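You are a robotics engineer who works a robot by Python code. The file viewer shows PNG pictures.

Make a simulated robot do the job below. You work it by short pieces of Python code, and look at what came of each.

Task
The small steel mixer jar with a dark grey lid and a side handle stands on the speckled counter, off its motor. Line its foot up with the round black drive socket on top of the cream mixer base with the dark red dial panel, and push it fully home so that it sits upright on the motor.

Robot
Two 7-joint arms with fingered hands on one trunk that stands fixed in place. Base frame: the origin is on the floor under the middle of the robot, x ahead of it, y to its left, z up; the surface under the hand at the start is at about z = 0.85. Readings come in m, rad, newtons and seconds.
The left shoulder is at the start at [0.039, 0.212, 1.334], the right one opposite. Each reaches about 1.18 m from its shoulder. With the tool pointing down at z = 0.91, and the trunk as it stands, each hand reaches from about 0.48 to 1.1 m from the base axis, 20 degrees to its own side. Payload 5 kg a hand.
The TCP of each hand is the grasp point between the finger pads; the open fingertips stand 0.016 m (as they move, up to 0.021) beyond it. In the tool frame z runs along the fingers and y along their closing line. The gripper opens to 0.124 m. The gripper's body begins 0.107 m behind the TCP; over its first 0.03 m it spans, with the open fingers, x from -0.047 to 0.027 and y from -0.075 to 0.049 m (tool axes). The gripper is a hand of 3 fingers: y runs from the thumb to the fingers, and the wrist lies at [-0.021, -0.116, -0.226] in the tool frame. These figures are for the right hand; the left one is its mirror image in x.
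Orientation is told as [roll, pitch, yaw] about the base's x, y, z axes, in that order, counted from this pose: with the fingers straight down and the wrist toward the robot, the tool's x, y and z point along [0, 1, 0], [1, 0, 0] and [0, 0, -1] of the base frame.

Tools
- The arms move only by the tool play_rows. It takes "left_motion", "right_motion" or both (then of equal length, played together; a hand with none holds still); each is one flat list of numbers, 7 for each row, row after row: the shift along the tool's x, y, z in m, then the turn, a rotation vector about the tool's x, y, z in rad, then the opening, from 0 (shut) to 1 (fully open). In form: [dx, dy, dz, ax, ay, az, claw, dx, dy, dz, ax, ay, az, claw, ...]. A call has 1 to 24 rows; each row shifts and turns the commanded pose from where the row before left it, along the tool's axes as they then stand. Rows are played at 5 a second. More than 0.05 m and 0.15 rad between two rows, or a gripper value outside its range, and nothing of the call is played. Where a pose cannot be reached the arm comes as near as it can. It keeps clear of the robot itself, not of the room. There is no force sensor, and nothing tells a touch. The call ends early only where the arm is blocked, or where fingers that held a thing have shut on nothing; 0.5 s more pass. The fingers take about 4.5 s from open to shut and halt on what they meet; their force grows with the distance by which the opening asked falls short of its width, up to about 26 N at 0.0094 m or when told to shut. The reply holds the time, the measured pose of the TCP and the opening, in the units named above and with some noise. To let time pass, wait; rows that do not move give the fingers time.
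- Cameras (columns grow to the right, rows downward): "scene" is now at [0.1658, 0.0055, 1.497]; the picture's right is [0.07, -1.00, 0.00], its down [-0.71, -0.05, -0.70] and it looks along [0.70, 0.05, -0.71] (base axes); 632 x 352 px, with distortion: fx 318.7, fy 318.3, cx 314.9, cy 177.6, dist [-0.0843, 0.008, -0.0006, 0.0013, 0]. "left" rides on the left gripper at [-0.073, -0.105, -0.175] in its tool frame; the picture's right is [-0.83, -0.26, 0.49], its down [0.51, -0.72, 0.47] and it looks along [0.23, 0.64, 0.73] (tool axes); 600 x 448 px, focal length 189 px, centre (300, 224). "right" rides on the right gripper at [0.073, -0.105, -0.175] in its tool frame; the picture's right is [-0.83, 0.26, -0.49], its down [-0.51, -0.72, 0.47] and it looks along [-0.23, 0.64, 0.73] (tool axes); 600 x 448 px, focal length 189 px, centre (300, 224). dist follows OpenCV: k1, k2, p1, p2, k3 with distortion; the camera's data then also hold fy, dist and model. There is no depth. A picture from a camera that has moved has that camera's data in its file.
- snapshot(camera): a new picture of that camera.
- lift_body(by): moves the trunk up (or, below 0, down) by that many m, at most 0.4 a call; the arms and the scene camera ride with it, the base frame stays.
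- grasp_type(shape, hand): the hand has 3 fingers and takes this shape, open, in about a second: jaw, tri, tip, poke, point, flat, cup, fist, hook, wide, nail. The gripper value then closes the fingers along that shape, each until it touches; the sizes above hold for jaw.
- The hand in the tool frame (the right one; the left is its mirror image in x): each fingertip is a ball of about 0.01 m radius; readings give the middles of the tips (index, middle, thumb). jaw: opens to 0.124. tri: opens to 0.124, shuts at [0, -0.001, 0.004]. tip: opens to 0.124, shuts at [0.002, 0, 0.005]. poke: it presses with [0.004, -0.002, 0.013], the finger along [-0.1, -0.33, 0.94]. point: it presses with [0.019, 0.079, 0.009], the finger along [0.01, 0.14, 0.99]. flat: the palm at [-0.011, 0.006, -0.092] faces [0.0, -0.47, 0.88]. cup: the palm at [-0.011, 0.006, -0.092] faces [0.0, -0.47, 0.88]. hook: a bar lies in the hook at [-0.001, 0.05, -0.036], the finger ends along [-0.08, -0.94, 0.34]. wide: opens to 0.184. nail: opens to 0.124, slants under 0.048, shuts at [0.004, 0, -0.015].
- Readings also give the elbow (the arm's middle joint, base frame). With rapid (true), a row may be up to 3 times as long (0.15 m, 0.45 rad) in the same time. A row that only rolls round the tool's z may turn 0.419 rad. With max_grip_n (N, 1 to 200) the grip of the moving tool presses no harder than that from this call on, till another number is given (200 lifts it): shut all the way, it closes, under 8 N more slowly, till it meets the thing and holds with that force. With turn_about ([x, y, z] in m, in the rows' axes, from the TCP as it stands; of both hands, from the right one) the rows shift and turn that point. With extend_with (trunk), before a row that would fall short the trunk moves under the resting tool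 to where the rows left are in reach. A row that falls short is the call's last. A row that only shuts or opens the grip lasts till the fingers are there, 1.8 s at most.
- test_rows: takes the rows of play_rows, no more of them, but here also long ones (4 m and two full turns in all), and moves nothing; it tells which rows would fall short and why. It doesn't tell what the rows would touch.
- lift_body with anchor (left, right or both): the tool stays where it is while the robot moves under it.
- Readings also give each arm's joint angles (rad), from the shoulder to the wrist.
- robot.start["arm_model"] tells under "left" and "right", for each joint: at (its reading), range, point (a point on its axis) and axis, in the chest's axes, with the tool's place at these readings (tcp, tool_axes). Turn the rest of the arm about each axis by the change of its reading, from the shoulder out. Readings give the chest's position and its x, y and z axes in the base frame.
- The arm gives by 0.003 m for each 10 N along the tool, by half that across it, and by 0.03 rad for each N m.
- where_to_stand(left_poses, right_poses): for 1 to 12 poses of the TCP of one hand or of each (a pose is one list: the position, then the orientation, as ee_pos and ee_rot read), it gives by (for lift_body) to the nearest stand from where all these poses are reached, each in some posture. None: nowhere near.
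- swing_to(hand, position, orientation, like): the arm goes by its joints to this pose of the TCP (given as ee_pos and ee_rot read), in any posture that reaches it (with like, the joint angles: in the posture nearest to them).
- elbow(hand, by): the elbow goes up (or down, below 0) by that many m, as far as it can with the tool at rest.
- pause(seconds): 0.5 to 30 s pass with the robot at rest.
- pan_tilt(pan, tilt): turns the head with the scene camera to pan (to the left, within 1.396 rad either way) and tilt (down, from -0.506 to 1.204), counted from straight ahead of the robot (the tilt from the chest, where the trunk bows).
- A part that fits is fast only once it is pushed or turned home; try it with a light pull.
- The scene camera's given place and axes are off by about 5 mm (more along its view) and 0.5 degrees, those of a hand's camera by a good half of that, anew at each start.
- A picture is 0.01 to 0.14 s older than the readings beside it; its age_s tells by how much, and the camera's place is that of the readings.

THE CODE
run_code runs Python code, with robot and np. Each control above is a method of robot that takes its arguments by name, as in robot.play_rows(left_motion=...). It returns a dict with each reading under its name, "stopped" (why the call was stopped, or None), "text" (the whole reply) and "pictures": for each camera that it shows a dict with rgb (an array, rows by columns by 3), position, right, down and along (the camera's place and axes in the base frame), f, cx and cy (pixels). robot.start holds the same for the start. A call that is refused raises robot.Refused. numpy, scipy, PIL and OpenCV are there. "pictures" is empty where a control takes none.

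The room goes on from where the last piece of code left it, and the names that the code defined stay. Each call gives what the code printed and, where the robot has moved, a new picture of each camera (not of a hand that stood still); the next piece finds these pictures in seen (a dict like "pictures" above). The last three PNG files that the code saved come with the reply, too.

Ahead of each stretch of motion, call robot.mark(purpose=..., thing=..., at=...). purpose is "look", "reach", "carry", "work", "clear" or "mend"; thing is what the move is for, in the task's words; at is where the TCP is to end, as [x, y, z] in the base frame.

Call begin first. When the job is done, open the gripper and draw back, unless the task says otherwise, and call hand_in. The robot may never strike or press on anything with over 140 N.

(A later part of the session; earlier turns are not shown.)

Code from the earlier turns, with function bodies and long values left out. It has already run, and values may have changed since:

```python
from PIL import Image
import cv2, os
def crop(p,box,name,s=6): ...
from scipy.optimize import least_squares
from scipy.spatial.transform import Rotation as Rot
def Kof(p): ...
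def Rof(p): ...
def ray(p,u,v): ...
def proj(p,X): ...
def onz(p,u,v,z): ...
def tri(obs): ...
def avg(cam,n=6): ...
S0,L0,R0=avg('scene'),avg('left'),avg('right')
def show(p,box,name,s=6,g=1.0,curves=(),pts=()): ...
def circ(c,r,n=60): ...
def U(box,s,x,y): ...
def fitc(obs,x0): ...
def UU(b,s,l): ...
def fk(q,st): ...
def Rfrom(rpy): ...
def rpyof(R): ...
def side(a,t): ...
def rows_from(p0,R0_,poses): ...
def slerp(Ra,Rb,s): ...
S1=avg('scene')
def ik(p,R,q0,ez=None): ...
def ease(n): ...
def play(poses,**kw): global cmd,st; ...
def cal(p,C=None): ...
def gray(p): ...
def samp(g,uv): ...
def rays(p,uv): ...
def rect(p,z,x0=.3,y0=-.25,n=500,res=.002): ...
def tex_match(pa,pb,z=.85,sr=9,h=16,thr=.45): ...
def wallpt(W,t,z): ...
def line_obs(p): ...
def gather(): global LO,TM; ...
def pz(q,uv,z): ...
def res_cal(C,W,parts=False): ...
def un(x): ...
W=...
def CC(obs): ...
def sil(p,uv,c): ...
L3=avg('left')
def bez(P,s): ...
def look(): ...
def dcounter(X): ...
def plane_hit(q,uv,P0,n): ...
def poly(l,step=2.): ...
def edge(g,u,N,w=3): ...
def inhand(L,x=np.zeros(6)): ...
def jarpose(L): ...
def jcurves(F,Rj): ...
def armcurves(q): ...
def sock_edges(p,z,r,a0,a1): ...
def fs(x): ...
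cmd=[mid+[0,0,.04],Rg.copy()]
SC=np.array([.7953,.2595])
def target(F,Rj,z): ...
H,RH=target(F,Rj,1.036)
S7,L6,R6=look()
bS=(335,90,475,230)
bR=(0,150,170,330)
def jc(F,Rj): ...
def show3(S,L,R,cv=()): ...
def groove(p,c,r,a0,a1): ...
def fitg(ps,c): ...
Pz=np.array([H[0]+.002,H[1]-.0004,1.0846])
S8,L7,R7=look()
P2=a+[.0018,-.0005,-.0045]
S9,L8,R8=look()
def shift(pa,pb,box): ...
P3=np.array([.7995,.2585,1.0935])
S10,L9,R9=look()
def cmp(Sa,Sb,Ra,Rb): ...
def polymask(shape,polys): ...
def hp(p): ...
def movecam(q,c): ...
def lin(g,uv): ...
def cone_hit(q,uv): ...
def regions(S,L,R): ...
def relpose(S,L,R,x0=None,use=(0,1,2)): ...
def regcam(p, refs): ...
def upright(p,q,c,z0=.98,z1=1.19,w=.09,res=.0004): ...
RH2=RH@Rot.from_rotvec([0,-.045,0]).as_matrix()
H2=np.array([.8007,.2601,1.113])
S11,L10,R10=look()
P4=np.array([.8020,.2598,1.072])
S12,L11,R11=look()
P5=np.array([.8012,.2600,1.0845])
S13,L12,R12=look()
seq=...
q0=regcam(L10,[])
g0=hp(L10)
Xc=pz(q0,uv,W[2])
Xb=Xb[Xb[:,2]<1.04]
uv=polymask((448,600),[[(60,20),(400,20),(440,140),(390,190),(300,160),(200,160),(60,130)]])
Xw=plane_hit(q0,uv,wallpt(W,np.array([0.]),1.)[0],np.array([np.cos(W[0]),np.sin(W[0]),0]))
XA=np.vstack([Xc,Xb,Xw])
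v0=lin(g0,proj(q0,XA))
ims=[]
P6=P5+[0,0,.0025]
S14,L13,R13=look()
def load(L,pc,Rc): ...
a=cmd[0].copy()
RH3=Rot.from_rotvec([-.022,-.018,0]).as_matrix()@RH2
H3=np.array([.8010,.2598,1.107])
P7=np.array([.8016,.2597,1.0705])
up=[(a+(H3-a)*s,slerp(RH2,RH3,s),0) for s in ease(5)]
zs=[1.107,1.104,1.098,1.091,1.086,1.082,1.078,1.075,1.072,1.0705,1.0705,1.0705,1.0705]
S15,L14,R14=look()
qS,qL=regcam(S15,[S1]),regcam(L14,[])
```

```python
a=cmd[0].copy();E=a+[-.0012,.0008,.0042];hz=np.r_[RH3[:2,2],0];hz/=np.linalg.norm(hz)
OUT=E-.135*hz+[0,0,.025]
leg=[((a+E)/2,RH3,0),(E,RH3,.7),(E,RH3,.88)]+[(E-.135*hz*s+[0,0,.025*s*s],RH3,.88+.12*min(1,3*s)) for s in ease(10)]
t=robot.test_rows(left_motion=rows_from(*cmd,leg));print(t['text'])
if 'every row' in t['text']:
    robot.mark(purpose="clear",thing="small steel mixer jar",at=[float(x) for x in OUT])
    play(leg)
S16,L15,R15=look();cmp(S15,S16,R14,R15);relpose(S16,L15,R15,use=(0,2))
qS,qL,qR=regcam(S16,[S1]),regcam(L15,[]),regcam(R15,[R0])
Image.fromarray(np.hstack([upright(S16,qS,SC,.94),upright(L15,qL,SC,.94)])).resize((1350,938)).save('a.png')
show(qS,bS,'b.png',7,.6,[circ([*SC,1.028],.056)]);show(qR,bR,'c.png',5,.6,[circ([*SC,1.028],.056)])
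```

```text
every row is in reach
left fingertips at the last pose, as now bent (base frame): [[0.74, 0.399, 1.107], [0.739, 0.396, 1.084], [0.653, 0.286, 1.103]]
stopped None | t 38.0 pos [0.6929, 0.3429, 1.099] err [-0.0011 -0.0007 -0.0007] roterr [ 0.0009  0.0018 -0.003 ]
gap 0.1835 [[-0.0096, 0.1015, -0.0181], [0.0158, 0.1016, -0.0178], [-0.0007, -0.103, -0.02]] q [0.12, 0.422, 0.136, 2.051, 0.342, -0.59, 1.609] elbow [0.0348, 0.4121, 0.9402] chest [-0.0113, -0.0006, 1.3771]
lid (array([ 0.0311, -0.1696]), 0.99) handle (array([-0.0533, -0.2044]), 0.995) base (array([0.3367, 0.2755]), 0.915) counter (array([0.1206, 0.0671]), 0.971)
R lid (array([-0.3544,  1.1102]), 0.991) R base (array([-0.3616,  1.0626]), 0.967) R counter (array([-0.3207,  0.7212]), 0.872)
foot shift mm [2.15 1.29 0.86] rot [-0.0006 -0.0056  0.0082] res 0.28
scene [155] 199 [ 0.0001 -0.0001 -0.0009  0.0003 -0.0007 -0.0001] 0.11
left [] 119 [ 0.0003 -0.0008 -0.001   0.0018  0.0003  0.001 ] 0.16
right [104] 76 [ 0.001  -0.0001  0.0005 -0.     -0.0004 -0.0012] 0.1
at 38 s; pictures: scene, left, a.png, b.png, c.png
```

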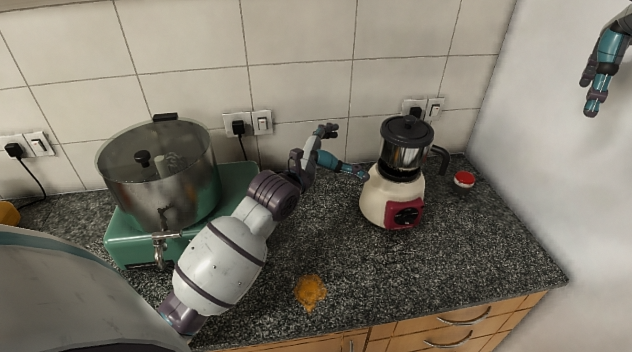

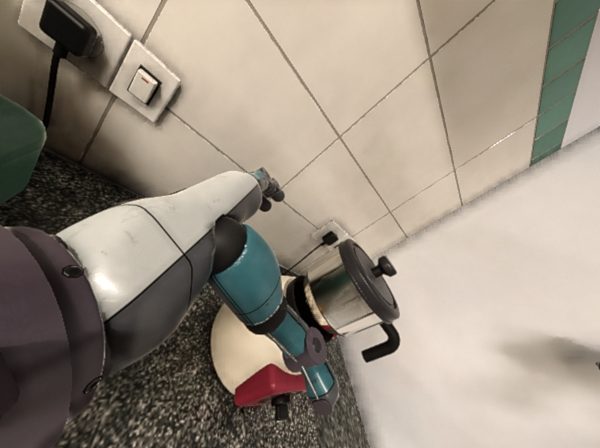

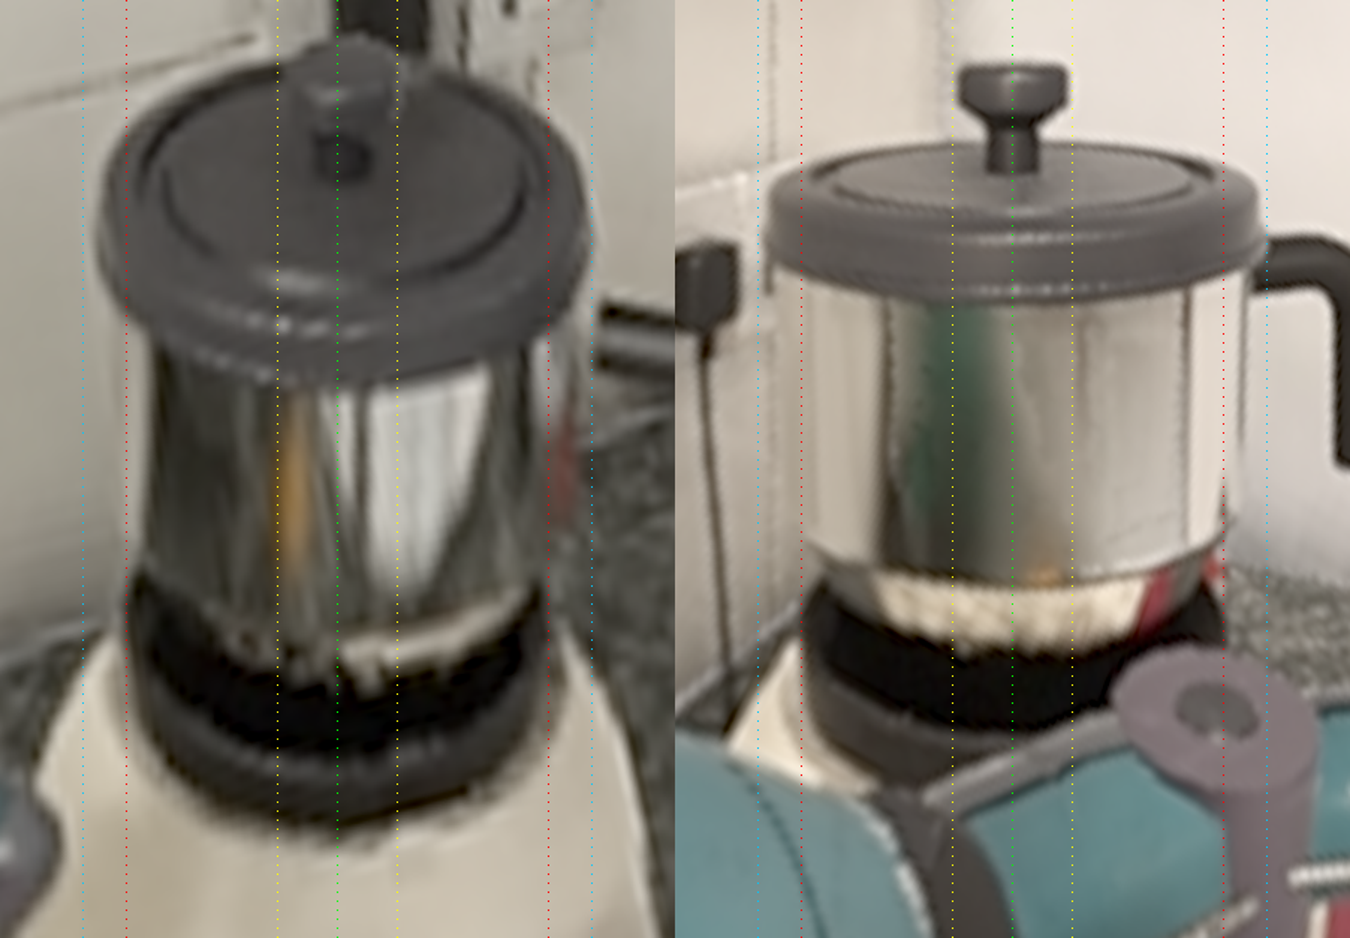

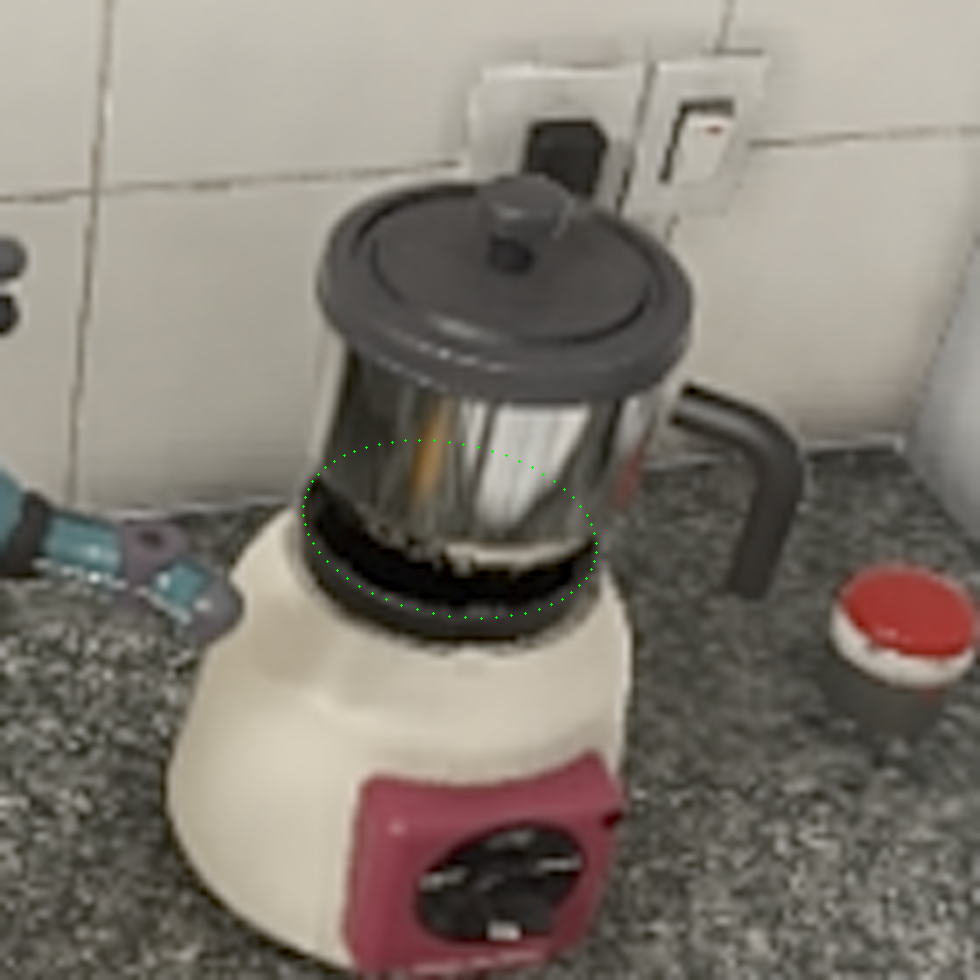

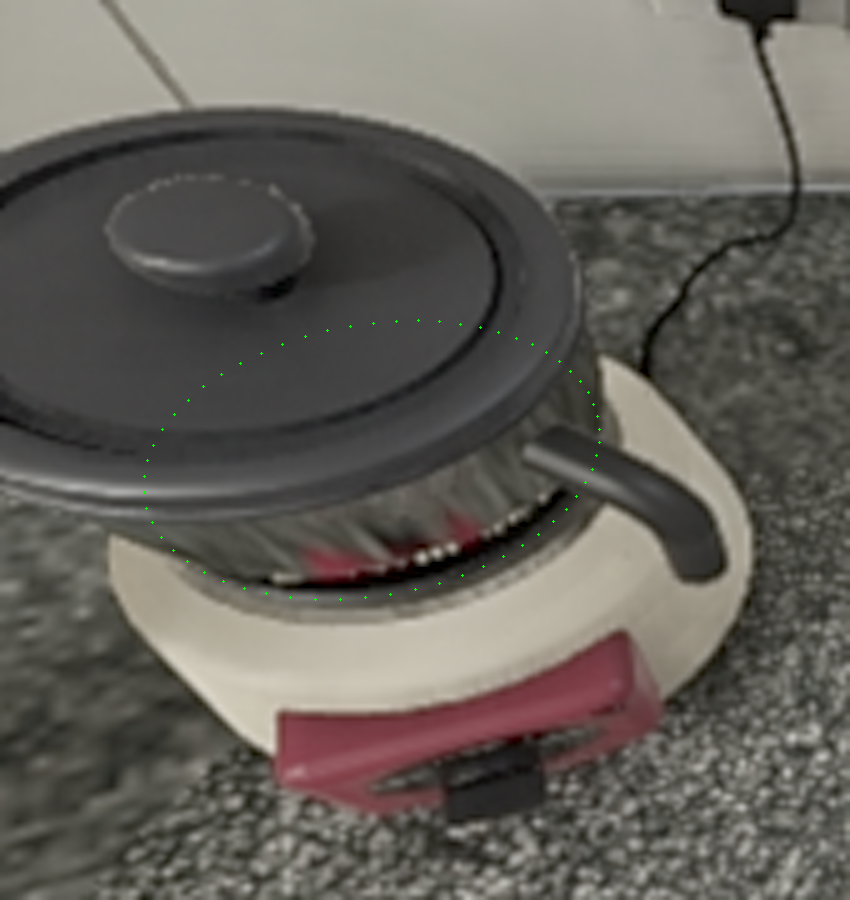

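Request:
hand_in()

```text
Handed in.
```

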